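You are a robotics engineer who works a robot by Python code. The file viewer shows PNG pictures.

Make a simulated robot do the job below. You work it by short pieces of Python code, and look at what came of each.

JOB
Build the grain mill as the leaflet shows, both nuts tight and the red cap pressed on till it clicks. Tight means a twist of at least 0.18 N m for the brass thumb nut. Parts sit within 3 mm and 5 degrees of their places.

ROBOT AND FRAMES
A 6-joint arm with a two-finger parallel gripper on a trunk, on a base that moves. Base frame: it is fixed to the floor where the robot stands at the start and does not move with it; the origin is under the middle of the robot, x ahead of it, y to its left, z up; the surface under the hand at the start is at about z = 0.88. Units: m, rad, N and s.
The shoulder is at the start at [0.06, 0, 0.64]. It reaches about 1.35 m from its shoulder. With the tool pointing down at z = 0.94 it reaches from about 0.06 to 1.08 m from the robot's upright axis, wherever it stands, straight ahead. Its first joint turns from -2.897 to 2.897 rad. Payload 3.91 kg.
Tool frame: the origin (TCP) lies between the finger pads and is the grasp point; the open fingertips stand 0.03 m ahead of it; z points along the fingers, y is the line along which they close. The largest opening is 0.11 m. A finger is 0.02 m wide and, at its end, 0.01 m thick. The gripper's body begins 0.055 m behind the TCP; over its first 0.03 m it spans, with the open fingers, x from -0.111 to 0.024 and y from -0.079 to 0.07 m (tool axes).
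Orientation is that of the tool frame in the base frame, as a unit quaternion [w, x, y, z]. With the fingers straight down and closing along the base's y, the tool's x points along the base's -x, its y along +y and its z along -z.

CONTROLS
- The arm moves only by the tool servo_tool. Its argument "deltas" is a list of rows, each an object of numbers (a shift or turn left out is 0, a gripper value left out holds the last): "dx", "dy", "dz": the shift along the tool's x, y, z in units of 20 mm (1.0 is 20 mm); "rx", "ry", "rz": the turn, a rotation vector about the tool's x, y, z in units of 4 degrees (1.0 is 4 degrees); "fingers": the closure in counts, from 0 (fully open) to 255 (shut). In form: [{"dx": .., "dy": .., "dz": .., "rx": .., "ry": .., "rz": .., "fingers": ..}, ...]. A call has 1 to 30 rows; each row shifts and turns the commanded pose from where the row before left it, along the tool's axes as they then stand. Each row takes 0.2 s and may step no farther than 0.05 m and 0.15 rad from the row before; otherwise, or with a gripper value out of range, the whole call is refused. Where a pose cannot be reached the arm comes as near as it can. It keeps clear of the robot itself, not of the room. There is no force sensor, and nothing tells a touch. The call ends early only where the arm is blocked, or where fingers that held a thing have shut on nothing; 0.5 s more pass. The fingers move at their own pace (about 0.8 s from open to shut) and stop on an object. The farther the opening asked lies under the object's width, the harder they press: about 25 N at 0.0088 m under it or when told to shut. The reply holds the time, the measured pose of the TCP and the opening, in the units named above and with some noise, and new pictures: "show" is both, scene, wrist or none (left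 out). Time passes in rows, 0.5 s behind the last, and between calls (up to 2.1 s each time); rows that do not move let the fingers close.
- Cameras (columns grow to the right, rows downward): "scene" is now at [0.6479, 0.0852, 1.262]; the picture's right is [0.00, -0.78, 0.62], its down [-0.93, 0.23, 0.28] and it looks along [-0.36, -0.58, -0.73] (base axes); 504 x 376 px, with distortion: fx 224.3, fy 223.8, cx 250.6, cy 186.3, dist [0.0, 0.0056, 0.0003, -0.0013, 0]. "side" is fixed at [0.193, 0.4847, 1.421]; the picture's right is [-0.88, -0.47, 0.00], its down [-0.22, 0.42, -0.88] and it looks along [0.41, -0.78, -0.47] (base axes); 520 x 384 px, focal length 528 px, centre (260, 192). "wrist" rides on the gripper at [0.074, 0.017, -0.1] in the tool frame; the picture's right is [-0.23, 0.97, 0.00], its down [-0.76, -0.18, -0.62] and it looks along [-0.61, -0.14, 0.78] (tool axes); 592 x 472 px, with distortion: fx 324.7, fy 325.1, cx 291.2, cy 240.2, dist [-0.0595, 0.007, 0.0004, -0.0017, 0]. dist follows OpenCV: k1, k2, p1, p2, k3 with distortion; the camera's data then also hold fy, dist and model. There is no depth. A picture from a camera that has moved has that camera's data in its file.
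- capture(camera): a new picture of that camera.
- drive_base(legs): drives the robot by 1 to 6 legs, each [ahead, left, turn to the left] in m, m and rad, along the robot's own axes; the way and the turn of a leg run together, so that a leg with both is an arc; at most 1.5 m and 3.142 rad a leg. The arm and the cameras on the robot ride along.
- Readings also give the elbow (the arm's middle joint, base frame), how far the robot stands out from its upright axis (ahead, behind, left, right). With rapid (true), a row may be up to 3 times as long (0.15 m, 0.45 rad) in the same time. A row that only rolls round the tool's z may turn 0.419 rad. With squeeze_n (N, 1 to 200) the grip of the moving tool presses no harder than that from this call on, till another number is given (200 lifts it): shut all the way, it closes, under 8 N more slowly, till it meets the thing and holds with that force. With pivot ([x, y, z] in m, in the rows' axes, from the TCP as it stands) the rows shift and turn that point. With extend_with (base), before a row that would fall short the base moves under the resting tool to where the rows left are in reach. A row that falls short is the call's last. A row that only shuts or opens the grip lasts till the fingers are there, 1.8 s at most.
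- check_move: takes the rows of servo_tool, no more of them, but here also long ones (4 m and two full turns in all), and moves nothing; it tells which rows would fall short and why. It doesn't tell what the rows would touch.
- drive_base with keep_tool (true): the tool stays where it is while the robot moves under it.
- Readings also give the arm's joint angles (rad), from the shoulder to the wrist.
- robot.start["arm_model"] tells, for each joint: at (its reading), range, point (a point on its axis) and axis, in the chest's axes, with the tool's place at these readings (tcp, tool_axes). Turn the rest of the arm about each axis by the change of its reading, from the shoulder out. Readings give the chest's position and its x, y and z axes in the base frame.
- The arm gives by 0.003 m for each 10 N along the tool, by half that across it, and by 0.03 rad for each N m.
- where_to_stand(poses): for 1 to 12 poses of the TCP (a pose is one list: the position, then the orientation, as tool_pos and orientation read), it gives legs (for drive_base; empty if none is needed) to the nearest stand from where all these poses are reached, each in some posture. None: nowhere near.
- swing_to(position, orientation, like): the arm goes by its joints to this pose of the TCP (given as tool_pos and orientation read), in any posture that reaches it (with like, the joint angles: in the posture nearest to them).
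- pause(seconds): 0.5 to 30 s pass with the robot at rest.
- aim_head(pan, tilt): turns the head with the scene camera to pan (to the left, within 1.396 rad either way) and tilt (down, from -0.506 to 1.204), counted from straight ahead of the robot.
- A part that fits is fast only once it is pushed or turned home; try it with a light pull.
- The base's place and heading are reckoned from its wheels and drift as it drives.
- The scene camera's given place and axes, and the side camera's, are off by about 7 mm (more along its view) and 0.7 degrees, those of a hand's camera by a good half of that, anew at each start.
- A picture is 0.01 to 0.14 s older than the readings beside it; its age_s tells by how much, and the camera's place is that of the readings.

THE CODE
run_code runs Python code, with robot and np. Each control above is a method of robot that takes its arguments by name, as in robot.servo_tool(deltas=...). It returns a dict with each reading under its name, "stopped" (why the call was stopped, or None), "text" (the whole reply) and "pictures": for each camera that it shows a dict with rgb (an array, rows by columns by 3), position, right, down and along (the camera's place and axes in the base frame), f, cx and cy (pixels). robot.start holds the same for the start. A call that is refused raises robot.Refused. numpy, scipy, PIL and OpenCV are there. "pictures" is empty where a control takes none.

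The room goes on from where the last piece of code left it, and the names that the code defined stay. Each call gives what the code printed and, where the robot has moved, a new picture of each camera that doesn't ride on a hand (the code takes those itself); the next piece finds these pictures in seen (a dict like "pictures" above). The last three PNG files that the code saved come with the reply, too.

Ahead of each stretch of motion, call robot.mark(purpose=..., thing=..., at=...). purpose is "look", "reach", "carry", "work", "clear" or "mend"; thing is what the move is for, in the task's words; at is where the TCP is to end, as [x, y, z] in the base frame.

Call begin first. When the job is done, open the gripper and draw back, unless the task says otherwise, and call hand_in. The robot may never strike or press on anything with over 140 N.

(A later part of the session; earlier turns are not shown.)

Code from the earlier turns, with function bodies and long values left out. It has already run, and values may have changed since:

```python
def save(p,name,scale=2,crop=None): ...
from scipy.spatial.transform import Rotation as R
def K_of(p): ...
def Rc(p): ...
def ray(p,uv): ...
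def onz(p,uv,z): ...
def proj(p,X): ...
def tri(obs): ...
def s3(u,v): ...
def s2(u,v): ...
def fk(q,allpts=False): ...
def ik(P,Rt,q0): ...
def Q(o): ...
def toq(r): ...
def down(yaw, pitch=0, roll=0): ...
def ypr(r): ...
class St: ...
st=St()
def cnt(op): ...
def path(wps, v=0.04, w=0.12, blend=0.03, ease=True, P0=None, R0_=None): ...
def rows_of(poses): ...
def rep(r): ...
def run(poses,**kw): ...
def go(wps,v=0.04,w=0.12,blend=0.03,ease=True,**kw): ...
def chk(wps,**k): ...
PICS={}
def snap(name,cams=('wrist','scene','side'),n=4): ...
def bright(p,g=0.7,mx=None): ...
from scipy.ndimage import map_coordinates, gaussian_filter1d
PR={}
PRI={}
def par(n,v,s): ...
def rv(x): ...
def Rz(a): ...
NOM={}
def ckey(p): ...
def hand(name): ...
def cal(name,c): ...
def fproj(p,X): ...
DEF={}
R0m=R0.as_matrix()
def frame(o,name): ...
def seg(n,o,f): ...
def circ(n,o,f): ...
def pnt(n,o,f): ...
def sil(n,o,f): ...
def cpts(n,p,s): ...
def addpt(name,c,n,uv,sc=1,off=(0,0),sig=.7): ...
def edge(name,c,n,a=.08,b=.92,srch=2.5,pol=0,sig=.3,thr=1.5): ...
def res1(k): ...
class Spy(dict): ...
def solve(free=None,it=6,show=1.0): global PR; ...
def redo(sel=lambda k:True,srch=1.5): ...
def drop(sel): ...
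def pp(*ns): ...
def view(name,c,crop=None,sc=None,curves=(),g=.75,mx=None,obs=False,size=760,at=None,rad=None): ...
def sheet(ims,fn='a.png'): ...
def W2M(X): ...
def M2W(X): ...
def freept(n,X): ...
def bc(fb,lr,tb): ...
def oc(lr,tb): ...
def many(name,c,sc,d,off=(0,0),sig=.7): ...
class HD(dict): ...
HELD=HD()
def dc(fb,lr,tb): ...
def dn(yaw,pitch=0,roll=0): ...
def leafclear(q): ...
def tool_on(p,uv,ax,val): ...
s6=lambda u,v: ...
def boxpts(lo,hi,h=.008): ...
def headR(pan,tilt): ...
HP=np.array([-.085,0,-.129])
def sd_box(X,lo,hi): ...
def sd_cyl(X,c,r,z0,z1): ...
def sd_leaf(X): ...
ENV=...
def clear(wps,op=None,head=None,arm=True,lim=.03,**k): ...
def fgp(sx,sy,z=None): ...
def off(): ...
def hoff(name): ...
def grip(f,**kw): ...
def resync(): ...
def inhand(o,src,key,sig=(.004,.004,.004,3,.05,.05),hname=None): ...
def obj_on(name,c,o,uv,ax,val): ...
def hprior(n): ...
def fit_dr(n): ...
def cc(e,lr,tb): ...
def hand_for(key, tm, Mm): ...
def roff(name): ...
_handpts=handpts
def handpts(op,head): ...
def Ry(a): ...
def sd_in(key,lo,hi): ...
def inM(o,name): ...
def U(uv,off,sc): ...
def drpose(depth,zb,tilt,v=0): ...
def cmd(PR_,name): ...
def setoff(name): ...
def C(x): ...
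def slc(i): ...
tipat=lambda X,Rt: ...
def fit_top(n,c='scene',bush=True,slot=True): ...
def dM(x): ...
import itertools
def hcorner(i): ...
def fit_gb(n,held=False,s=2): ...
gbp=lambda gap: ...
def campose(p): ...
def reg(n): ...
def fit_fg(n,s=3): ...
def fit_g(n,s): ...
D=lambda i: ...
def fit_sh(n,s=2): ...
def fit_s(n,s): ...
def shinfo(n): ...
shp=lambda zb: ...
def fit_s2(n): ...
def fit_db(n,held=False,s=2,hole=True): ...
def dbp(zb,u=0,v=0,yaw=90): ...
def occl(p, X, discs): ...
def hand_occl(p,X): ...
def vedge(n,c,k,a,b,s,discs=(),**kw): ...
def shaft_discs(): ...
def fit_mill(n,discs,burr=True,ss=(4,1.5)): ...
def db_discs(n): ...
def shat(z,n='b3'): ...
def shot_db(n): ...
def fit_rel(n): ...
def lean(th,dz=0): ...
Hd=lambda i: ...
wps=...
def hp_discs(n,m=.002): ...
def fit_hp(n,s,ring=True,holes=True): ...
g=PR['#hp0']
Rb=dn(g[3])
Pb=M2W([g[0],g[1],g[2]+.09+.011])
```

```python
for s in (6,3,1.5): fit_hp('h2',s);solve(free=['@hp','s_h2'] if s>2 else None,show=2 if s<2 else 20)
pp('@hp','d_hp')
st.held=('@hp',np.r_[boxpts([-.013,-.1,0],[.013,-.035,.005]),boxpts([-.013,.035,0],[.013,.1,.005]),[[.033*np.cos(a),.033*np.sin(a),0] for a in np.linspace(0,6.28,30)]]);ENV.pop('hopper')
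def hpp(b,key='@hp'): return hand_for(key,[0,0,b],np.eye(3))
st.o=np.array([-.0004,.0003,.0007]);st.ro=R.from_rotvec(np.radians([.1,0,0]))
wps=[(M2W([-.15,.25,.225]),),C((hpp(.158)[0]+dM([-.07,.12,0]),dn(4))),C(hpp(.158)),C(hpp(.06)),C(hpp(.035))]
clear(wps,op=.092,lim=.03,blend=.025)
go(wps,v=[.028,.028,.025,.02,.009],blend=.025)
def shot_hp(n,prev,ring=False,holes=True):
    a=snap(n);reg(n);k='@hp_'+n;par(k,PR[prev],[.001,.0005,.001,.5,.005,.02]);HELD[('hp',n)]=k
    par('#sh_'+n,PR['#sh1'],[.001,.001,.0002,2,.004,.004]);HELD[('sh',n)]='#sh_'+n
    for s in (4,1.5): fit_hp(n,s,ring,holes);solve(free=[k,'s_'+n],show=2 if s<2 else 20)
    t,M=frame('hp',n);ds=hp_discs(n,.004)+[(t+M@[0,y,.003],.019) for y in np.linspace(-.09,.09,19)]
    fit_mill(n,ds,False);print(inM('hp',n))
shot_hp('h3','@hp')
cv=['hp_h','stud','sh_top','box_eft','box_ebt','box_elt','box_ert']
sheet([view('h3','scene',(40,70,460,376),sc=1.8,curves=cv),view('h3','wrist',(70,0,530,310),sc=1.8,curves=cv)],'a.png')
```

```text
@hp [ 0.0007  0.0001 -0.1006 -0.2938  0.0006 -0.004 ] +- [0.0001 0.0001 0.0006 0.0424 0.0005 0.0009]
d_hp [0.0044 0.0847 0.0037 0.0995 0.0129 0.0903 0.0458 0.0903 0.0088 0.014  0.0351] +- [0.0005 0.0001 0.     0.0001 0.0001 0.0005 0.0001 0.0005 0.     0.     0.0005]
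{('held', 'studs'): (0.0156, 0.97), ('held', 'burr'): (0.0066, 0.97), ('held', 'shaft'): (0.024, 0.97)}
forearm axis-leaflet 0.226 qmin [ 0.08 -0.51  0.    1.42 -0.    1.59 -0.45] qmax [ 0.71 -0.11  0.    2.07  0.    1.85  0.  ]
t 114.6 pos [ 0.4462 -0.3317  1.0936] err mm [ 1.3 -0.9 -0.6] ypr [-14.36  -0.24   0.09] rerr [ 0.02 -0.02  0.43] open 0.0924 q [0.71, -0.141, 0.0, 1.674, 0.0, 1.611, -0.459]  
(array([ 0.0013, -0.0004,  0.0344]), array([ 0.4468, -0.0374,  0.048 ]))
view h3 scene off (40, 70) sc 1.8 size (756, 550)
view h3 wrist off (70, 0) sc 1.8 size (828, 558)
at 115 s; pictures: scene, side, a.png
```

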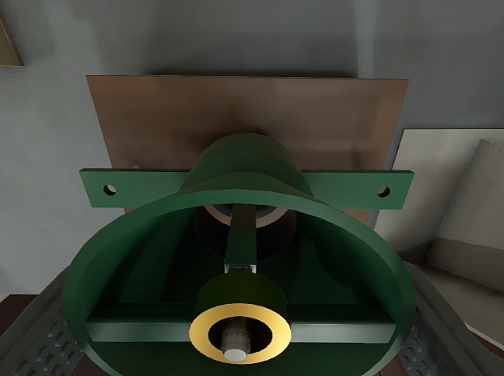

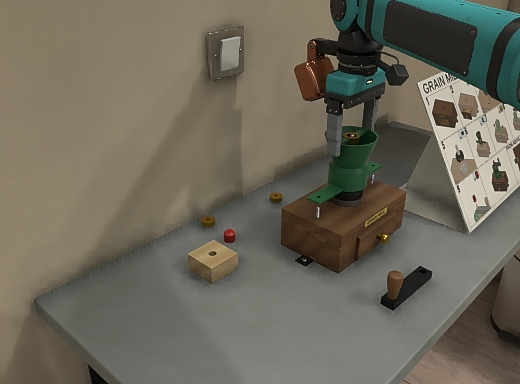

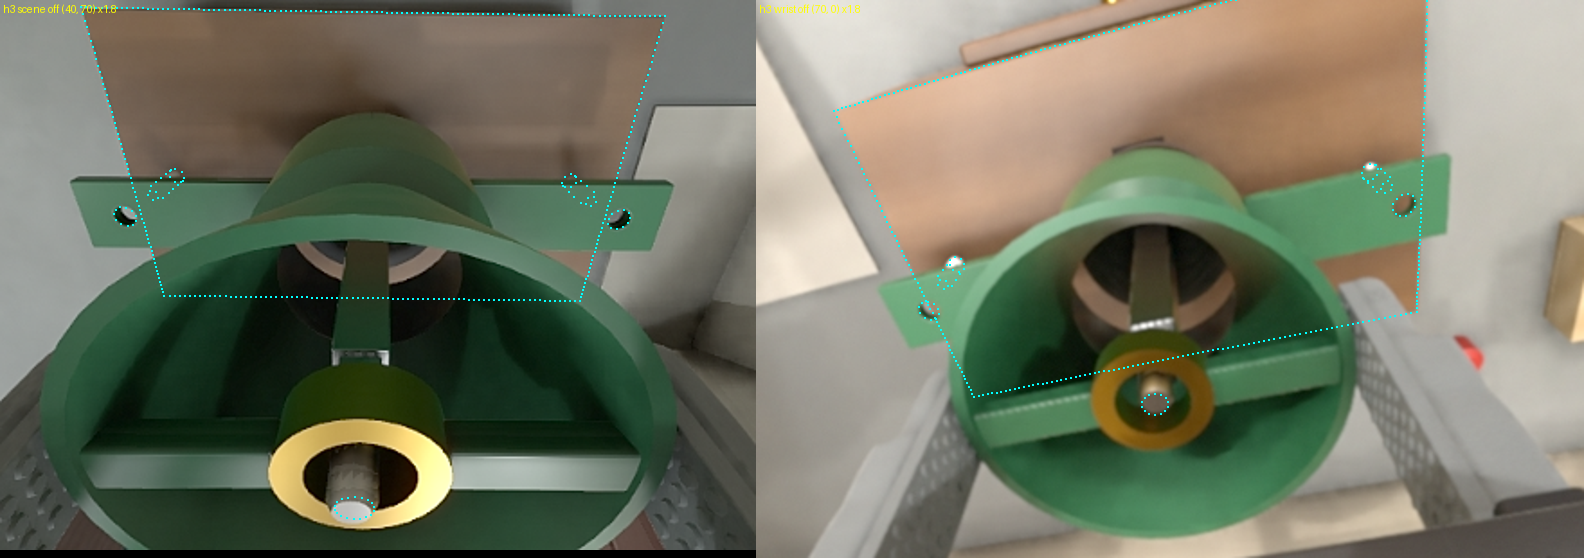

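```python
def hp_rel(n):
    for s in (3,1.5):
        edge(n,'wrist','sh_top',0,.97,s);edge(n,'scene','sh_top',0,.97,s);solve(free=['#sh_'+n],show=9)
    solve(show=2);t,M=frame('hp',n)
    print('hopper',inM('hp',n),'\nholes mm',(W2M(t+M@[0,Hd(1),0])-[0,Hd(1),0])*1000,(W2M(t+M@[0,-Hd(1),0])+[0,Hd(1),0])*1000,'ring',W2M(t+M@[0,0,.075])*1000,'shaft',shat(.1015,n)*1000)
hp_rel('h3');setoff('h3')
P1,R1=C(hpp(.0225,'@hp_h3'))
go([(P1+[0,0,.008],R1),(P1,R1)],v=.003,blend=0)
shot_hp('h4','@hp_h3');hp_rel('h4');print(hoff('h4'))
cv=['hp_h','stud_t']
sheet([view('h4',c,at=M2W([0,y,.024]),rad=20,sc=7,curves=cv) for c in ('scene','wrist') for y in (.085,-.085)]+[view('h4','side',at=M2W([0,.085,.024]),rad=20,sc=7,curves=cv)],'a.png')
```

```text
hopper (array([ 0.0013, -0.0004,  0.0343]), array([ 0.441 , -0.0376,  0.0583])) 
holes mm [ 0.6928 -0.4163 34.3763] [ 1.9956 -0.4112 34.2041] ring [  1.2955  -0.4904 109.2901] shaft [ -1.0552   0.716  101.5001]
offset mm [-1.5  1.1  1.3] deg [ 0.05  0.04 -0.45]
t 116.2 pos [ 0.4447 -0.3289  1.0816] err mm [ 0.9  1.  -0.8] ypr [-14.93  -0.24   0.08] rerr [ 0.06 -0.07  0.3 ] open 0.0924 q [0.709, -0.147, 0.0, 1.7, 0.0, 1.592, -0.449]  
(array([-0.    ,  0.0009,  0.0233]), array([-0.1302,  0.0187,  0.0843]))
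no edge ('h4', 'scene', 'sh_top', 0)
no edge ('h4', 'scene', 'sh_top', 0)
hopper (array([0.    , 0.0009, 0.0233]), array([-0.1398,  0.0248,  0.0892])) 
holes mm [ 0.2523  0.9109 23.468 ] [-0.1608  0.9116 23.2046] ring [ 0.0779  0.7944 98.3362] shaft [ -0.453    0.4888 101.5   ]
[-0.0017  0.0004  0.0005]
view h4 scene off (93, 167) sc 7 size (280, 280)
view h4 scene off (362, 168) sc 7 size (280, 280)
view h4 wrist off (406, 91) sc 7 size (280, 280)
view h4 wrist off (145, 150) sc 7 size (280, 280)
view h4 side off (297, 184) sc 7 size (280, 280)
at 116 s; pictures: scene, side, a.png
```

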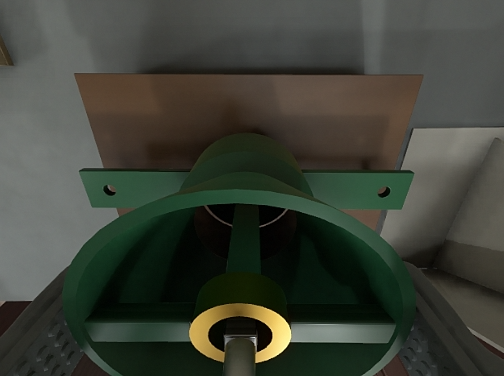

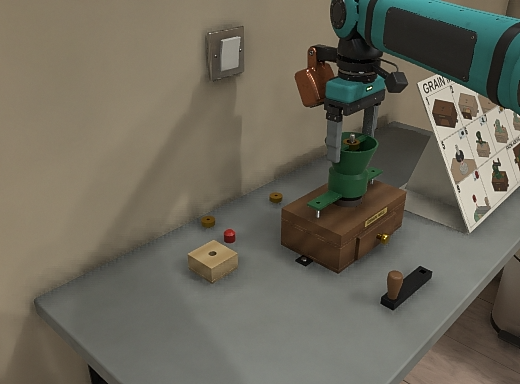

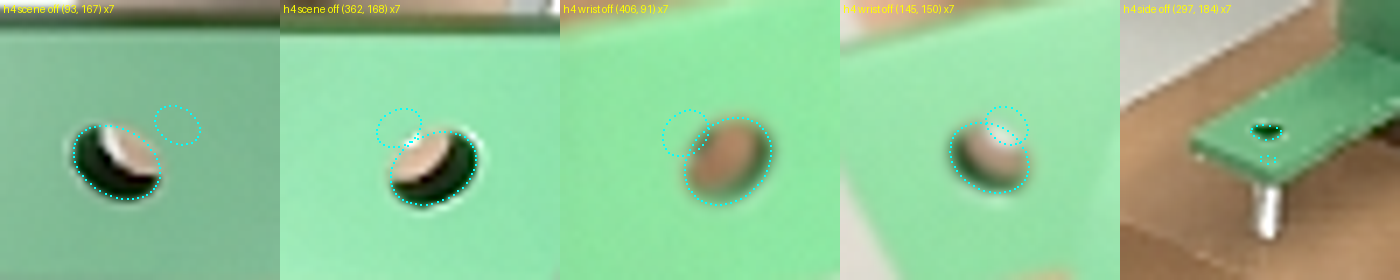

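```python
P1=st.P+dM([0,-.0007,-.002])
go([(P1,),(P1+[0,0,-.0065],)],v=.002,blend=0,ease=False)
shot_hp('h5','@hp_h4',holes=False);print(hoff('h5'));pp('@hp_h4','@hp_h5')
sheet([view('h5',c,at=M2W([0,y,.02]),rad=20,sc=7,curves=cv) for c in ('scene','wrist') for y in (.085,-.085)]+[view('h5','side',at=M2W([0,.085,.02]),rad=20,sc=7,curves=cv)],'a.png')
```

```text
t 117.7 pos [ 0.4457 -0.3313  1.074 ] err mm [ 2.1 -0.7  0.1] ypr [-14.93  -0.47   0.05] rerr [0.09 0.16 0.3 ] open 0.0924 q [0.71, -0.147, 0.0, 1.714, 0.0, 1.578, -0.45]  
(array([ 0.0003, -0.0001,  0.0151]), array([-0.1289,  0.0243,  0.1174]))
[-0.0019  0.0008  0.0002]
@hp_h4 [ 0.0007  0.0001 -0.1006 -0.338   0.0005 -0.0041] +- [0.0001 0.0001 0.0005 0.0415 0.0005 0.0008]
@hp_h5 [ 0.0009  0.0001 -0.1006 -0.3105  0.0003 -0.0058] +- [0.0001 0.0001 0.0001 0.071  0.0005 0.0011]
view h5 scene off (88, 170) sc 7 size (280, 280)
view h5 scene off (364, 171) sc 7 size (280, 280)
view h5 wrist off (410, 92) sc 7 size (280, 280)
view h5 wrist off (145, 152) sc 7 size (280, 280)
view h5 side off (297, 186) sc 7 size (280, 280)
at 118 s; pictures: scene, side, a.png
```

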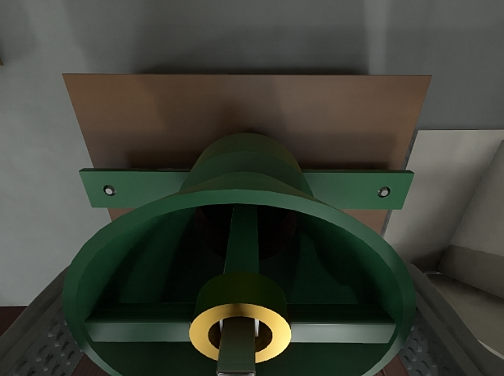

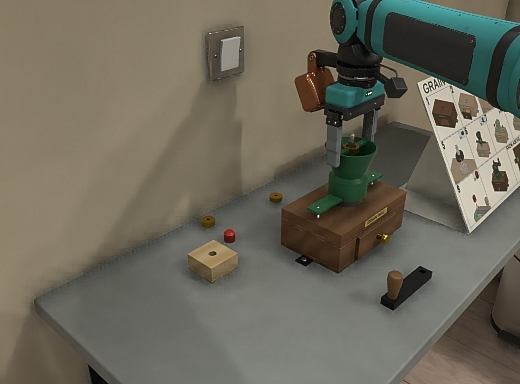

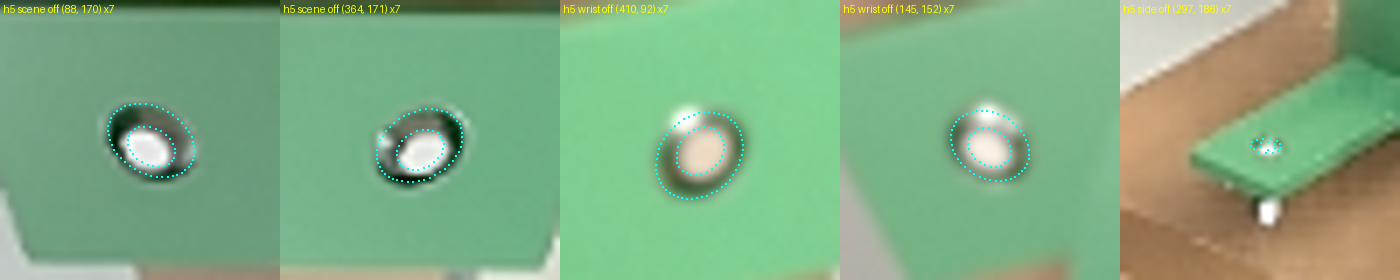

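```python
robot.mark(purpose='carry',thing='hopper',at=(st.P+[0,0,-.0151]).tolist())
go([(st.P+dM([-.0002,0,-.0168]),)],v=.004)
robot.mark(purpose='clear',thing='hopper',at=(st.P+[0,0,.07]).tolist())
grip(cnt(.108))
a=snap('h6');reg('h6');par('#hp1',[0,0,0,0,0,0],[.001,.001,.003,.5,.01,.01]);DEF['hp']='#hp1'
for n in ['start','over','s1','b8','h1']: HELD[('hp',n)]='#hp0'
fit_fg('h6')
for s in (5,1.5):
    fit_hp('h6',s,False,False);t,M=frame('hp','h6');fit_mill('h6',hp_discs('h6',.004)+[(t+M@[0,y,.003],.019) for y in np.linspace(-.09,.09,19)],False,(s,));solve(free=['#hp1','h_h6','s_h6'],show=20)
drop(lambda k:k[0]=='h6' and k[2].startswith('fg_'));solve(show=2);pp('#hp1')
n1,n2=M2W([.208,.154,-.066]),M2W([.178,-.008,-.066]);cp=M2W([.146,.158,-.06])
sheet([view('s2','scene',at=n1,rad=30,sc=5),view('s2','scene',at=cp,rad=30,sc=5),view('s5','scene',at=n1,rad=25,sc=6),view('s5','scene',at=n2,rad=30,sc=5),view('s5','scene',at=cp,rad=25,sc=6)],'a.png')
sheet([view('s5','side',at=n1,rad=15,sc=10),view('s5','side',at=n2,rad=15,sc=10),view('s5','side',at=cp,rad=15,sc=10),view('h1','side',(365,190,435,250),sc=8)],'b.png')
```

```text
t 119.2 pos [ 0.4444 -0.3297  1.0596] err mm [0.9 0.8 2.5] ypr [-14.95  -0.24   0.08] rerr [ 0.06 -0.07  0.29] open 0.0925 q [0.71, -0.15, 0.0, 1.745, -0.002, 1.55, -0.45]  
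t 119.8 pos [ 0.4444 -0.3311  1.0564] err mm [ 0.9 -0.6 -0.7] ypr [-14.95  -0.45  -0.06] rerr [-0.02  0.17  0.29] open 0.1084 q [0.71, -0.15, 0.0, 1.749, -0.002, 1.546, -0.452]  
large residuals [(('h6', 'scene', 'fg_tp'), 0.3), (('h6', 'scene', 'fg_tm'), -1.0)]
#hp1 [-0.0011  0.0004  0.0007  0.0551 -0.0003  0.0006] +- [0.0001 0.0001 0.0004 0.085  0.0013 0.0016]
view s2 scene off (110, -22) sc 5 size (300, 300)
view s2 scene off (189, 7) sc 5 size (300, 300)
view s5 scene off (48, 255) sc 6 size (300, 300)
view s5 scene off (14, 117) sc 5 size (300, 300)
view s5 scene off (98, 262) sc 6 size (300, 300)
view s5 side off (192, 205) sc 10 size (300, 300)
view s5 side off (259, 181) sc 10 size (300, 300)
view s5 side off (213, 216) sc 10 size (300, 300)
view h1 side off (365, 190) sc 8 size (560, 480)
at 120 s; pictures: scene, side, a.png, b.png
```

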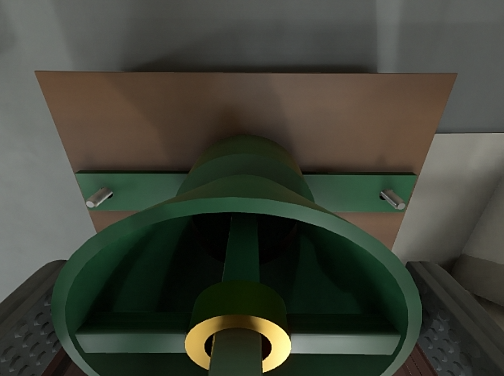

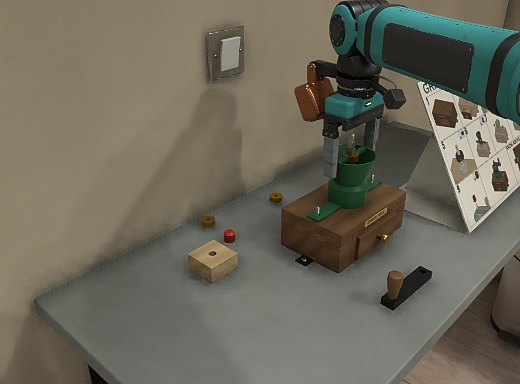

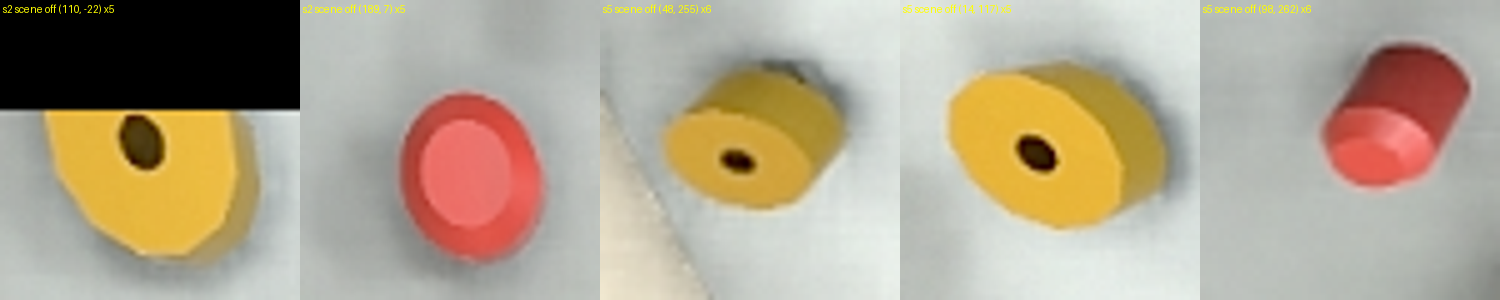

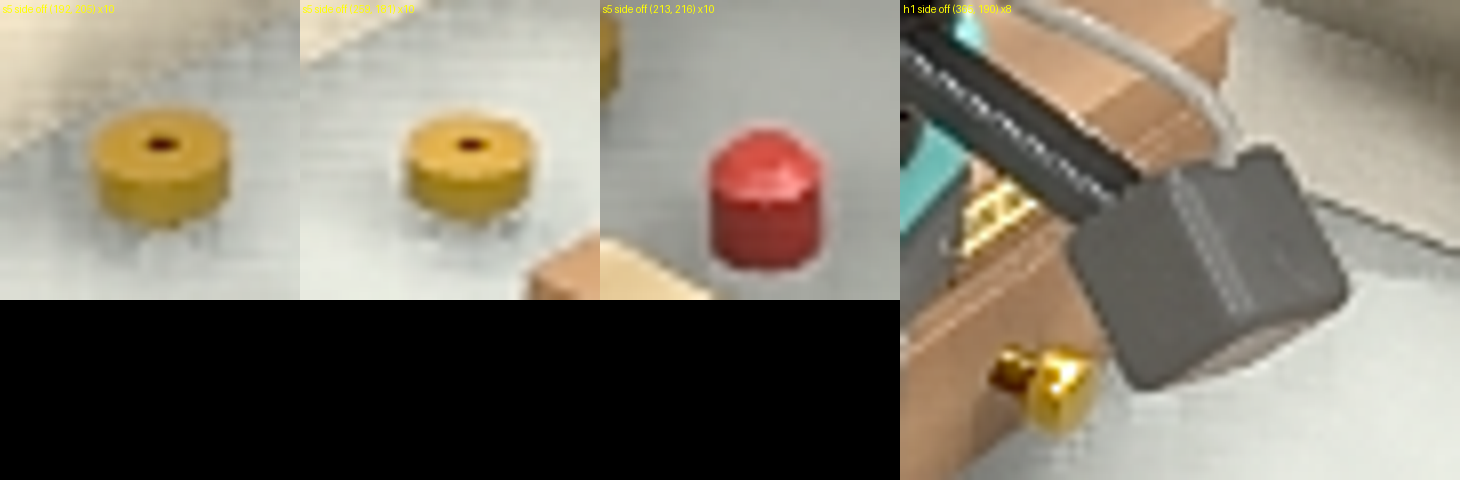

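```python
par('d_nut',[.0145,.010,.0032],[.001,.002,.0005])
for o,X in (('n1',[.208,.154,-.062]),('n2',[.178,-.008,-.062])):
    par('#'+o+'0',[*X,0,0,0],[.01,.01,.004,30,1e-6,1e-6]);DEF[o]='#'+o+'0';pnt('nut'+o[1],o,lambda:[0,0,0]);PR.pop('x_nut'+o[1],0)
    circ(o+'_h',o,lambda:(0,0,0,PR['d_nut'][2]))
    nv=lambda i,z=0:[PR['d_nut'][0]*np.cos(np.radians(30*i-15)),PR['d_nut'][0]*np.sin(np.radians(30*i-15)),-z*PR['d_nut'][1]]
    for i in range(12): seg(o+'_t%d'%i,o,lambda i=i:(nv(i),nv(i+1)));seg(o+'_b%d'%i,o,lambda i=i:(nv(i,1),nv(i+1,1)))
addpt('s2','scene','nut1',(142,141),5,(110,-22),.4);addpt('s5','scene','nut1',(737-600,160),6,(48,255),.4);addpt('s5','scene','nut2',(1036-900,153),5,(14,117),.4)
addpt('s5','side','nut1',(161,144),10,(192,205),.4);addpt('s5','side','nut2',(471-300,144),10,(259,181),.4)
par('#cap0',[.146,.158,-.056,0,0,0],[.01,.01,.005,1e-6,1e-6,1e-6]);DEF['cap']='#cap0';pnt('capp','cap',lambda:[0,0,0])
addpt('s2','scene','capp',(465-300,173),5,(189,7),.4);addpt('s5','scene','capp',(1369-1200,158),6,(98,262),.4);addpt('s5','side','capp',(766-600,150),10,(213,216),.6)
solve(show=2);pp('#n10','#n20','#cap0')
def poly_phase(n,c,o,rng=(.27,.73)):
    # radial edge profile of the top face -> phase of the 12 flats (deg, in the thing's frame), mean radius
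    p=PICS[n][c];t,M=frame(o,n);cc_=M.T@(campose(p)[0]-t);az=np.arctan2(cc_[1],cc_[0]);th=az+2*np.pi*np.linspace(*rng,120);rr=np.linspace(.012,.0175,56)
    X=t+np.stack([rr[None]*np.cos(th)[:,None],rr[None]*np.sin(th)[:,None],np.zeros((120,56))],-1).reshape(-1,3)@M.T;u=fproj(p,X)
    I=np.stack([map_coordinates(p['rgbf'][...,k],[u[:,1],u[:,0]],order=1,mode='nearest') for k in range(3)],-1).reshape(120,56,3)
    m=np.linalg.norm(gaussian_filter1d(I,2,axis=1,order=1),axis=2)**4;r_=(m*rr).sum(1)/m.sum(1)
    A=np.c_[np.ones(120),np.cos(th),np.sin(th),np.cos(12*th),np.sin(12*th)];x=np.linalg.lstsq(A,r_,rcond=None)[0]
    return np.degrees(np.arctan2(-x[4],-x[3]))/12,np.hypot(x[3],x[4])*1000,r_.mean()
for a_ in [('s5','scene','n2'),('s4','scene','n2'),('stg','scene','n2'),('s5','scene','n1'),('g4','scene','n1'),('g5','scene','n1'),('g3','scene','n1')]: print(a_,poly_phase(*a_))
seg('wall_e','box',lambda:([PR['wall'][0],-.4,-.0772],[PR['wall'][0],.45,-.0772]));par('wall',[.247],.005)
for s in (4,2): edge('s2','scene','wall_e',.66,.97,s,pol=0);edge('stg','scene','wall_e',.3,.55,s);solve(free=['wall'],show=3)
pp('wall')
CAMBOX=[[-.013,-.013,-.03],[.013,.013,-.006]]
def ccorner(i): d=PR['c_wrist'];return NOM['c_wrist'][0]+d[:3]+NOM['c_wrist'][1]@np.array([CAMBOX[i[k]][k] for k in range(3)])
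for i in itertools.product((0,1),repeat=3):
    for k in range(3):
        if i[k]==0:
            j=list(i);j[k]=1;seg('cm_%d%d%d_%d'%(*i,k),'tool',lambda i=i,j=tuple(j):(ccorner(i),ccorner(j)))
            seg('bd_%d%d%d_%d'%(*i,k),'tool',lambda i=i,j=tuple(j):[[[[-.024,-.06,-.105],[.024,.06,-.055]][x[k]][k] for k in range(3)] for x in (i,j)])
sheet([view('h1','side',(240,95,440,290),sc=4,curves=['cm_','hd_','bd_']),view('s1','side',(135,0,275,150),sc=5,curves=['cm_','bd_'])],'a.png')
```

```text
#n10 [ 0.2086  0.1526 -0.063   0.      0.      0.    ] +- [ 0.0005  0.0004  0.0005 30.      0.      0.    ]
#n20 [ 0.1773 -0.0096 -0.0626  0.      0.      0.    ] +- [ 0.0005  0.0003  0.0006 30.      0.      0.    ]
#cap0 [ 0.1437  0.1586 -0.0591  0.      0.      0.    ] +- [0.0004 0.0004 0.0006 0.     0.     0.    ]
('s5', 'scene', 'n2') (np.float64(6.282367565800977), np.float64(0.16306531141282846), np.float64(0.01363758301493779))
('s4', 'scene', 'n2') (np.float64(5.62325600284962), np.float64(0.160231079678523), np.float64(0.013616410868822907))
('stg', 'scene', 'n2') (np.float64(4.035317846627533), np.float64(0.11387572332796894), np.float64(0.013788605493381938))
('s5', 'scene', 'n1') (np.float64(-14.898723477259873), np.float64(0.08034135343852505), np.float64(0.01365390623080964))
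('g4', 'scene', 'n1') (np.float64(-14.970427261734708), np.float64(0.10288894662506848), np.float64(0.01335147035169059))
('g5', 'scene', 'n1') (np.float64(-14.489909832836908), np.float64(0.4231093946940888), np.float64(0.013889659456176196))
('g3', 'scene', 'n1') (np.float64(-12.82823570610085), np.float64(0.26805810313484957), np.float64(0.013725563173993623))
wall [0.2478] +- [0.0002]
view h1 side off (240, 95) sc 4 size (800, 780)
view s1 side off (135, 0) sc 5 size (700, 750)
at 120 s; pictures: a.png
```

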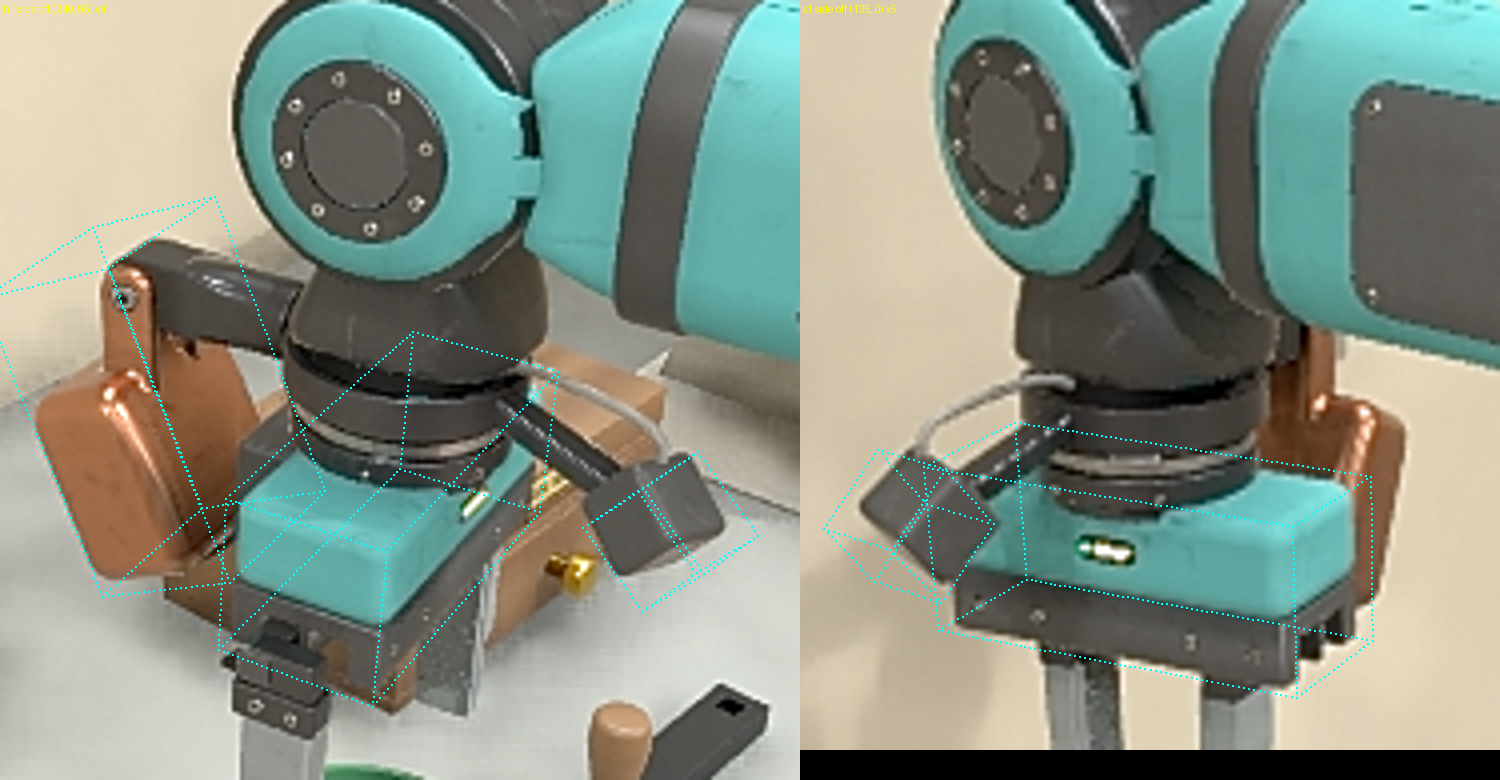

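```python
PR['#n20'][3]=PRI['#n20'][0][3]=5.5;PR['#n10'][3]=PRI['#n10'][0][3]=-14.3;PR['d_nut'][0]=.014
def handpts(op,head):
    d=_handpts(op,head);d['body']=boxpts([-.024,-.057,-.103],[.024,.057,-.055],.005)
    d['cam']=NOM['c_wrist'][0]+PR['c_wrist'][:3]+boxpts(*CAMBOX,.005)@NOM['c_wrist'][1].T
    d['head']=np.r_[HP+boxpts([.02,-.032,-.004],[.088,.032,.037],.006)@headR(*head).T,boxpts([-.1,-.018,-.148],[-.04,.018,-.11])]
    th=np.linspace(0,6.28,30);d['wrist']=np.array([[r*np.cos(a),r*np.sin(a),z] for a in th for z,r in [(-.105,.035),(-.125,.038),(-.145,.04),(-.163,.05),(-.18,.06),(-.205,.064),(-.23,.06),(-.25,.05)]])
    if st.held:
        k=PR[st.held[0]];d['held']=(k[:3]+st.held[1]@(rv([k[4],k[5],0])@Rz(k[3])).T)@R0m.T
    return d
st.held=None
ENV['wall']=lambda X:.2475-X[:,0];ENV['switch']=lambda X:sd_box(X,[.228,.015,.188],[.25,.113,.28])
ENV['hopper']=lambda X:np.min([sd_cyl(X,[0,0],r_,z0,z1) for r_,z0,z1 in [(.035,0,.05),(.038,.05,.065),(.042,.065,.078),(.0462,.078,.0905)]]+[sd_box(X,[-.013,-.1,0],[.013,.1,.0045])],0)
ENV['cap']=lambda X:sd_cyl(X,[.1437,.1586],.011,-.077,-.058)
g=PR['#n20'];Rb=dn(g[3]-90,0,3);Pb=tipat([g[0]+.0003,g[1],-.0772+.0035],Rb);print(W2M(Pb))
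st.o=np.array([-.0004,.0003,.0005]);st.ro=R.identity()
wps=[(st.P+[0,0,.078],),(M2W([.125,-.01,.175]),dn(-80,0,3),cnt(.05)),(M2W([.15,-.01,.04]),Rb,cnt(.042)),C((Pb+dM([-.004,0,.03]),Rb))]
clear(wps+[(Pb,)],lim=.03,blend=.03)
```

```text
[ 0.176  -0.0098 -0.0437]
{('finger', 'table'): (0.0017, 0.98), ('finger', 'hopper'): (0.0077, 0.0), ('body', 'wall'): (0.0154, 0.98), ('wrist', 'wall'): (0.0184, 0.98), ('wrist', 'switch'): (0.0076, 0.93)}
forearm axis-leaflet 0.206 qmin [ 0.62 -0.15  0.    1.43 -0.    1.25 -0.44] qmax [0.71 0.13 0.   1.74 0.03 1.68 1.12]
at 120 s; pictures: none, as the robot has not moved
```

```python
wps=[(st.P+[0,0,.078],),(M2W([.12,-.01,.175]),dn(-80,0,3),cnt(.05)),(M2W([.143,-.01,.045]),Rb,cnt(.042)),C((Pb+dM([-.009,0,.028]),Rb))]
clear(wps+[(Pb,)],lim=.02,blend=.03,arm=False)
robot.mark(purpose='reach',thing='brass thumb nut',at=Pb.tolist())
go(wps,v=[.025,.04,.04,.022],w=.135,blend=.03)
a=snap('n1');reg('n1');X=frame('n2','n1')[0]
sheet([view('n1','scene',at=X,rad=50,sc=6,curves=['n2_']),view('n1','wrist',at=X,rad=50,sc=6,curves=['n2_'])],'a.png')
```

```text
{('finger', 'table'): (0.0017, 0.98), ('finger', 'hopper'): (0.0077, 0.0), ('body', 'wall'): (0.0154, 0.98), ('wrist', 'wall'): (0.0184, 0.98), ('wrist', 'switch'): (0.0092, 0.98)}
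t 124.6 pos [ 0.6063 -0.3838  0.9416] err mm [ 2.4 -0.1 -1.2] ypr [-99.32  -0.26   3.23] rerr [ 0.22 -0.27  0.27] open 0.0432 q [0.621, 0.108, 0.0, 1.684, 0.031, 1.299, 1.103]  
view n1 scene off (181, 195) sc 6 size (600, 600)
view n1 wrist off (251, 130) sc 6 size (600, 600)
at 125 s; pictures: scene, side, a.png
```

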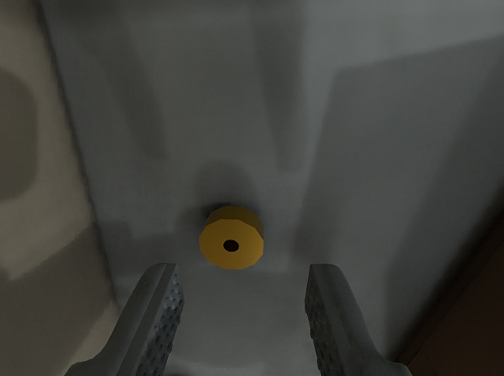

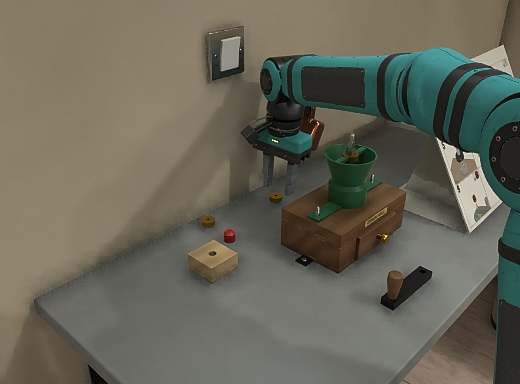

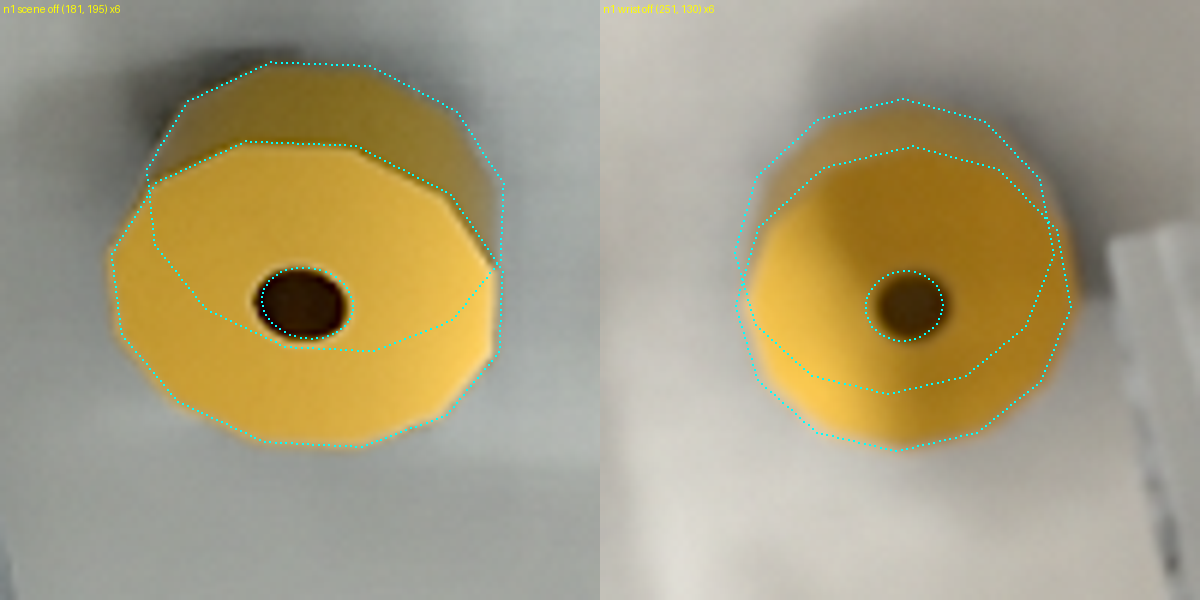

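```python
def hand_occl(p,X,m=.0012):
    P,H=hand(p['name']);c=(campose(p)[0]-P)@H;Y=(X-P)@H;o=p['op']/2;bad=np.zeros(len(X),bool)
    for lo,hi in (([-.01-m,o-m,-.06],[.01+m,o+.017,.03+m]),([-.01-m,-o-.017,-.06],[.01+m,-o+m,.03+m]),([-.026,-.06,-.11],[.026,.06,-.053])):
        d=Y-c;t0=(np.array(lo)-c)/d;t1=(np.array(hi)-c)/d;a=np.minimum(t0,t1).max(1);b=np.maximum(t0,t1).min(1);bad|=(a<b)&(a<1)&(b>0)
    return bad
def fit_nut(n,o,s,hole=True,discs=(),cams=('scene','wrist')):
    t,M=frame(o,n)
    for c in cams:
        cc_=M.T@(campose(PICS[n][c])[0]-t)
        if hole: vedge(n,c,o+'_h',0,.97,min(s,3),discs)
        for i in range(12):
            f=(cc_[0]*np.cos(np.radians(30*i))+cc_[1]*np.sin(np.radians(30*i))-.0135)/np.hypot(*cc_[:2])
            if f<-.05: vedge(n,c,o+'_t%d'%i,.15,.85,s,discs,sig=.4)
            if f>.3:
                vedge(n,c,o+'_b%d'%i,.15,.85,s,discs,sig=.5)
                if c=='scene': vedge(n,c,o+'_t%d'%i,.15,.85,s,discs,sig=.4)
fit_fg('n1')
for s in (3,1.5): fit_nut('n1','n2',s);solve(show=2 if s<2 else 9)
pp('#n20','d_nut');setoff('n1')
g=PR['#n20'];Rb=dn(g[3]-90,0,2.5);Pb=tipat([g[0]+.0003,g[1],g[2]-.0105],Rb)
robot.mark(purpose='reach',thing='brass thumb nut',at=Pb.tolist())
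go([C((Pb+[0,0,.014],Rb)),C((Pb,Rb,cnt(.038)))],v=.01,blend=.006)
grip(255)
robot.mark(purpose='carry',thing='brass thumb nut',at=M2W([0,-.085,.054]).tolist())
go([(st.P+dM([-.002,0,.012]),),(st.P+dM([-.015,0,.045]),)],v=.012,blend=.008)
a=snap('n2',cams=('scene','wrist'));reg('n2')
par('@n2',[0,0,-.0195,90,0,0],[.004,.004,.004,3,.02,.05]);HELD[('n2','n2')]='@n2';fit_fg('n2')
for s in (5,2,1.5): fit_nut('n2','n2',s);solve(free=['@n2','s_n2'] if s>1.5 else None,show=2 if s<2 else 20)
pp('@n2','d_nut');X=frame('n2','n2')[0]
sheet([view('n2','scene',at=X,rad=70,sc=4,curves=['n2_']),view('n2','wrist',at=X,rad=70,sc=4,curves=['n2_'])],'a.png')
```

```text
#n20 [ 0.1775 -0.0097 -0.0628  5.3832  0.      0.    ] +- [0.0004 0.0003 0.0004 0.8519 0.     0.    ]
d_nut [0.0139 0.01   0.0032] +- [0.     0.0002 0.    ]
offset mm [-2.3 -0.1  0.9] deg [-0.18  0.23 -0.32]
t 125.8 pos [ 0.6127 -0.387   0.9144] err mm [ 1.5 -0.4 -1.2] ypr [-99.82   0.03   2.52] rerr [ 0.14 -0.25  0.22] open 0.0382 q [0.616, 0.127, 0.0, 1.709, 0.017, 1.262, 1.121]  
t 126.5 pos [ 0.6126 -0.3869  0.9166] err mm [ 1.4 -0.3  1. ] ypr [-99.82   0.04   2.36] rerr [ 0.16 -0.09  0.22] open 0.0271 q [0.618, 0.129, 0.0, 1.707, 0.019, 1.264, 1.121]  
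t 128.0 pos [ 0.5995 -0.3822  0.9603] err mm [ 2.8  0.5 -0.3] ypr [-99.82   0.04   2.36] rerr [ 0.16 -0.09  0.22] open 0.0271 q [0.621, 0.094, 0.0, 1.667, 0.017, 1.337, 1.117]  
@n2 [-0.0003  0.0001 -0.0203 89.8104 -0.0172  0.0003] +- [0.0001 0.     0.0003 0.875  0.0041 0.003 ]
d_nut [0.0139 0.01   0.0032] +- [0.     0.0001 0.    ]
view n2 scene off (172, 239) sc 4 size (560, 560)
view n2 wrist off (219, 138) sc 4 size (560, 560)
at 128 s; pictures: scene, side, a.png
```

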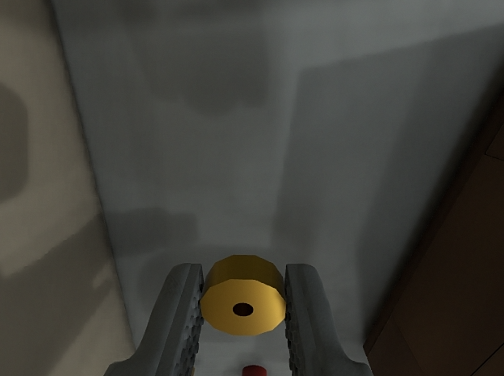

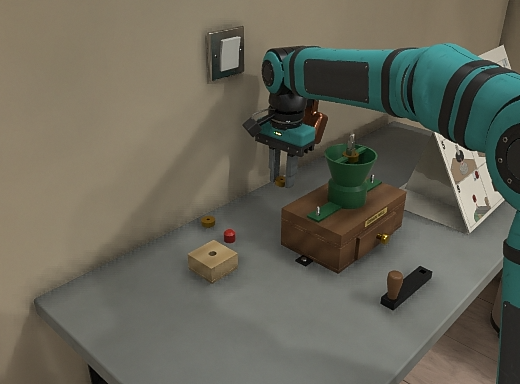

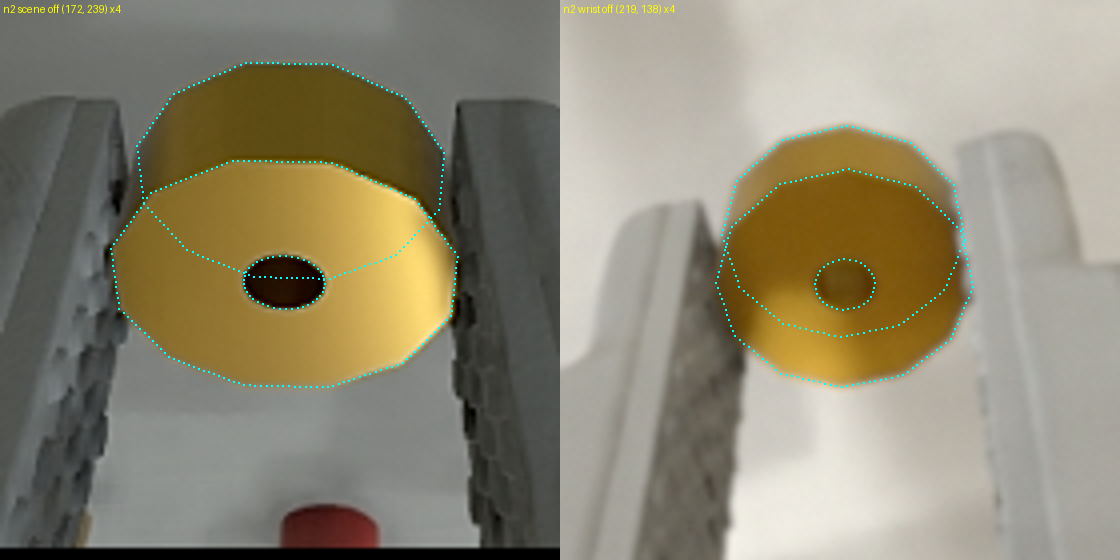

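```python
st.held=('@n2',boxpts([-.014,-.014,-.0145],[.014,.014,0]))
def nutp(v,ztop,yaw,key='@n2',u=0):
    Rt=dn(yaw);return M2W([u,v,ztop])-(Rt.as_matrix()@R0m)@PR[key][:3],Rt
st.o=np.array([-.0008,.0003,.0006]);st.ro=R.identity()
wps=[(M2W([.125,-.05,.075]),dn(-62)),(M2W([.06,-.09,.09]),dn(-22)),C(nutp(-.085,.058,10)),C(nutp(-.085,.043,10))]
clear(wps,op=.027,lim=.025,blend=.03)
sv=(st.P,st.R)
for yw in (20,10,0,-30,-60,-75,-85):
    st.P,st.R=M2W([0,-.085,.041]),dn(yw);print(yw,end=' ');clear([(st.P+[0,0,.012],)],op=.036,lim=.02,arm=False)
st.P,st.R=sv
```

```text
{('finger', 'studs'): (0.0168, 0.97), ('finger', 'hopper'): (0.0091, 0.93), ('body', 'leaf'): (0.0221, 0.9), ('body', 'shaft'): (0.0213, 0.93), ('wrist', 'switch'): (0.0201, 0.0), ('held', 'studs'): (0.0092, 0.97), ('held', 'hopper'): (0.0244, 0.97)}
forearm axis-leaflet 0.116 qmin [ 0.63 -0.08  0.    1.57  0.    1.35 -0.76] qmax [0.85 0.1  0.   1.75 0.01 1.52 1.08]
20 {('finger', 'studs'): (0.0144, 0.0), ('finger', 'hopper'): (0.0044, 0.0), ('body', 'shaft'): (0.0182, 0.0), ('body', 'hopper'): (0.0175, 0.0), ('head', 'hopper'): (0.0117, 0.0), ('held', 'box'): (0.018, 0.0), ('held', 'studs'): (0.0023, 0.0), ('held', 'hopper'): (0.0135, 0.0)}
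10 {('finger', 'studs'): (0.0144, 0.0), ('finger', 'hopper'): (0.0047, 0.0), ('body', 'hopper'): (0.0175, 0.0), ('head', 'hopper'): (0.019, 0.0), ('held', 'box'): (0.018, 0.0), ('held', 'studs'): (0.0023, 0.0), ('held', 'hopper'): (0.0135, 0.0)}
0 {('finger', 'studs'): (0.0144, 0.0), ('finger', 'hopper'): (0.0058, 0.0), ('body', 'hopper'): (0.0175, 0.0), ('held', 'box'): (0.018, 0.0), ('held', 'studs'): (0.0023, 0.0), ('held', 'hopper'): (0.0135, 0.0)}
-30 {('finger', 'studs'): (0.0144, 0.0), ('finger', 'hopper'): (0.0058, 0.0), ('body', 'shaft'): (0.0187, 0.0), ('body', 'hopper'): (0.0175, 0.0), ('held', 'box'): (0.018, 0.0), ('held', 'studs'): (0.0023, 0.0), ('held', 'hopper'): (0.0135, 0.0)}
-60 {('finger', 'studs'): (0.0144, 0.0), ('finger', 'hopper'): (0.0169, 0.0), ('body', 'hopper'): (0.0178, 0.0), ('held', 'box'): (0.018, 0.0), ('held', 'studs'): (0.0023, 0.0), ('held', 'hopper'): (0.0135, 0.0)}
-75 {('finger', 'studs'): (0.0144, 0.0), ('finger', 'hopper'): (0.0186, 0.0), ('cam', 'shaft'): (0.0198, 0.0), ('head', 'leaf'): (0.0184, 0.0), ('held', 'box'): (0.018, 0.0), ('held', 'studs'): (0.0023, 0.0), ('held', 'hopper'): (0.0135, 0.0)}
-85 {('finger', 'studs'): (0.0144, 0.0), ('finger', 'hopper'): (0.0189, 0.0), ('cam', 'shaft'): (0.0198, 0.0), ('head', 'leaf'): (0.008, 0.0), ('held', 'box'): (0.018, 0.0), ('held', 'studs'): (0.0023, 0.0), ('held', 'hopper'): (0.0135, 0.0)}
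at 128 s; pictures: none, as the robot has not moved
```

```python
wps=[(M2W([.125,-.05,.075]),dn(-60)),(M2W([.06,-.088,.09]),dn(-18)),C(nutp(-.085,.058,18)),C(nutp(-.085,.042,18))]
go(wps,v=[.028,.028,.02,.01],w=.125,blend=.03)
def mill_discs(n): return hp_discs(n,.003)+[(M2W([0,y,.003]),.018) for y in np.linspace(-.09,.09,19)]+shaft_discs()
def nut_discs(n,o): t,M=frame(o,n);return [(t,.0155),(t-M[:,2]*.01,.0155)]
def fit_flange(n,k,ds,s):
    for c in ('scene','wrist'):
        cc_=W2M(campose(PICS[n][c])[0])
        vedge(n,c,'hp_s'+k+('f' if cc_[0]>0 else 'b'),.03,.95,s,ds)
def shot_nut(n,o,key=None,side='r'):
    a=snap(n);reg(n);fit_fg(n)
    if key:
        HELD[(o,n)]=key
        for s in (3,1.5): fit_nut(n,o,s,hole=False);solve(free=['s_'+n],show=20)
    else: solve(free=['s_'+n],show=20)
    fit_mill(n,mill_discs(n)+nut_discs(n,o),False)
    fit_flange(n,side,hp_discs(n,.003)+nut_discs(n,o),2.5)
shot_nut('n3','n2','@n2');solve(show=2);print(inM('n2','n3'));pp('#hp1','h_n3')
cv=['stud','box_eft','box_ebt','box_elt','box_ert','hp_s','hp_e','hp_h']
sheet([view('n3','scene',(60,40,440,376),sc=2,curves=cv),view('n3','wrist',(90,0,500,330),sc=2,curves=cv)],'a.png')
```

```text
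t 131.8 pos [ 0.4237 -0.4125  1.0191] err mm [ 0.7  0.4 -1.8] ypr [2.86 0.12 0.11] rerr [ 0.12 -0.11 -0.04] open 0.0271 q [0.848, -0.079, 0.0, 1.749, 0.002, 1.471, -0.899]  
(array([ 0.0003, -0.0844,  0.0416]), array([107.8391,   0.8502,   0.395 ]))
#hp1 [-0.0011  0.0004  0.0007  0.0784 -0.      0.    ] +- [0.0001 0.0001 0.0004 0.0823 0.0013 0.0016]
h_n3 [ 0.0006 -0.0002  0.0005  0.0003  0.001   0.0015] +- [0.0002 0.0002 0.0002 0.0012 0.0012 0.001 ]
view n3 scene off (60, 40) sc 2 size (760, 672)
view n3 wrist off (90, 0) sc 2 size (820, 660)
at 132 s; pictures: scene, side, a.png
```

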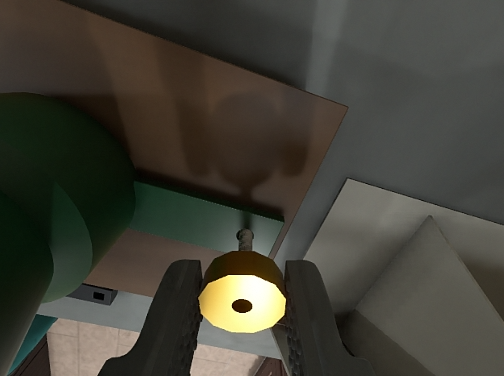

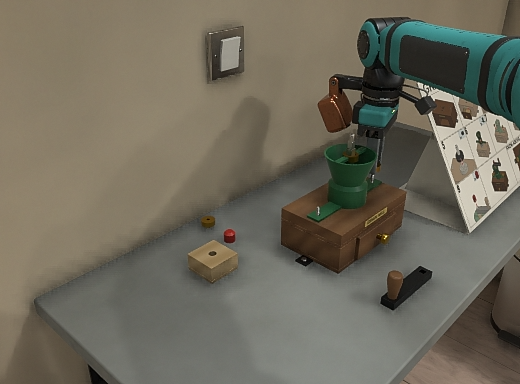

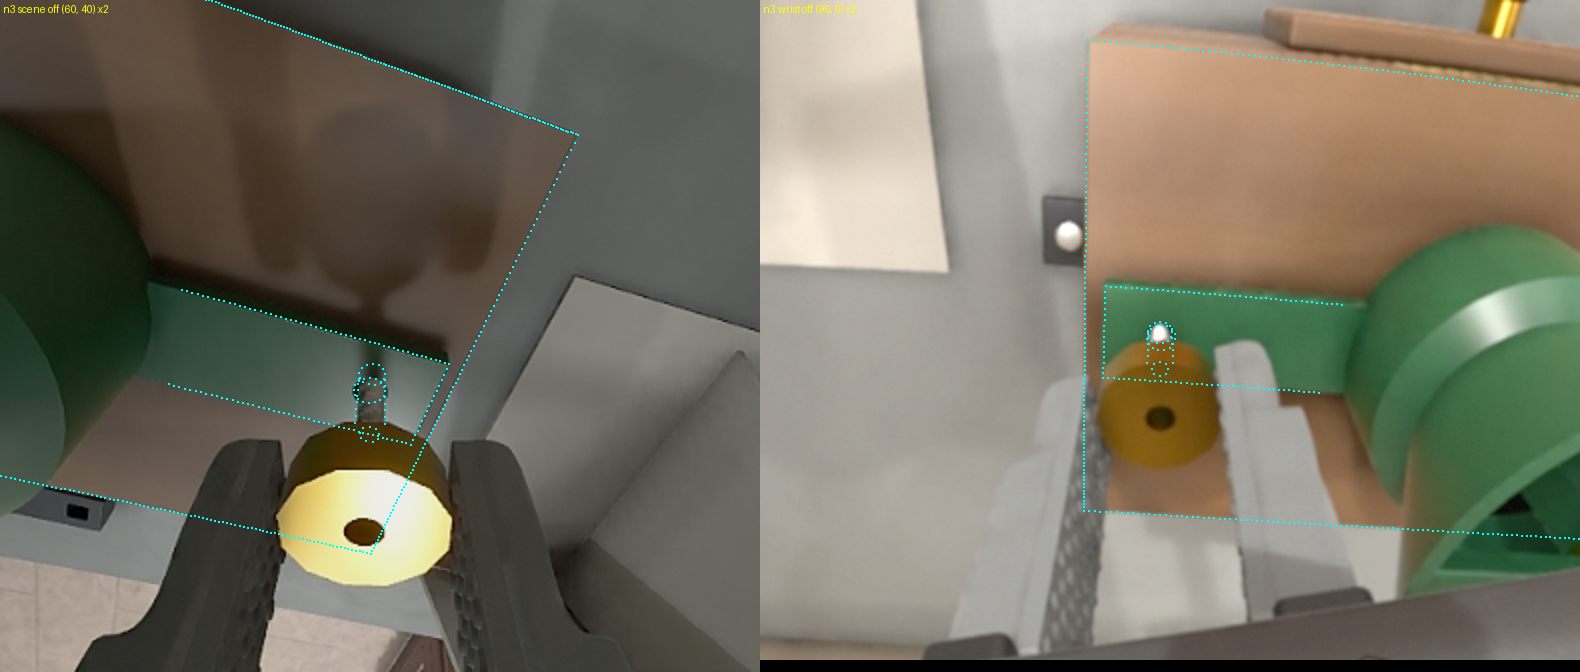

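```python
setoff('n3');st.o+=dM([0,.0002,0])
go([C(nutp(-.085,.037,18)),C(nutp(-.085,.030,18))],v=.0025,blend=0)
shot_nut('n4','n2','@n2');print(inM('n2','n4'),hoff('n4'))
X=frame('n2','n4')[0]
sheet([view('n4','scene',at=X,rad=70,sc=3,curves=['n2_','hp_sr']),view('n4','wrist',at=X,rad=70,sc=3,curves=['n2_','hp_sr']),view('n4','side',at=X,rad=26,sc=8)],'a.png')
```

```text
offset mm [-1.3 -0.2  1.2] deg [-0.13  0.06 -0.05]
t 133.1 pos [ 0.4239 -0.4127  1.0097] err mm [1.2 0.4 0.4] ypr [2.86 0.   0.11] rerr [ 0.25 -0.05  0.01] open 0.0271 q [0.85, -0.08, 0.0, 1.768, 0.002, 1.452, -0.901]  
(array([-0.0008, -0.0849,  0.031 ]), array([107.7783,   0.8841,   0.442 ])) [-0.0005 -0.0002  0.0002]
view n4 scene off (171, 235) sc 3 size (420, 420)
view n4 wrist off (219, 138) sc 3 size (420, 420)
view n4 side off (346, 143) sc 8 size (416, 416)
at 133 s; pictures: scene, side, a.png
```

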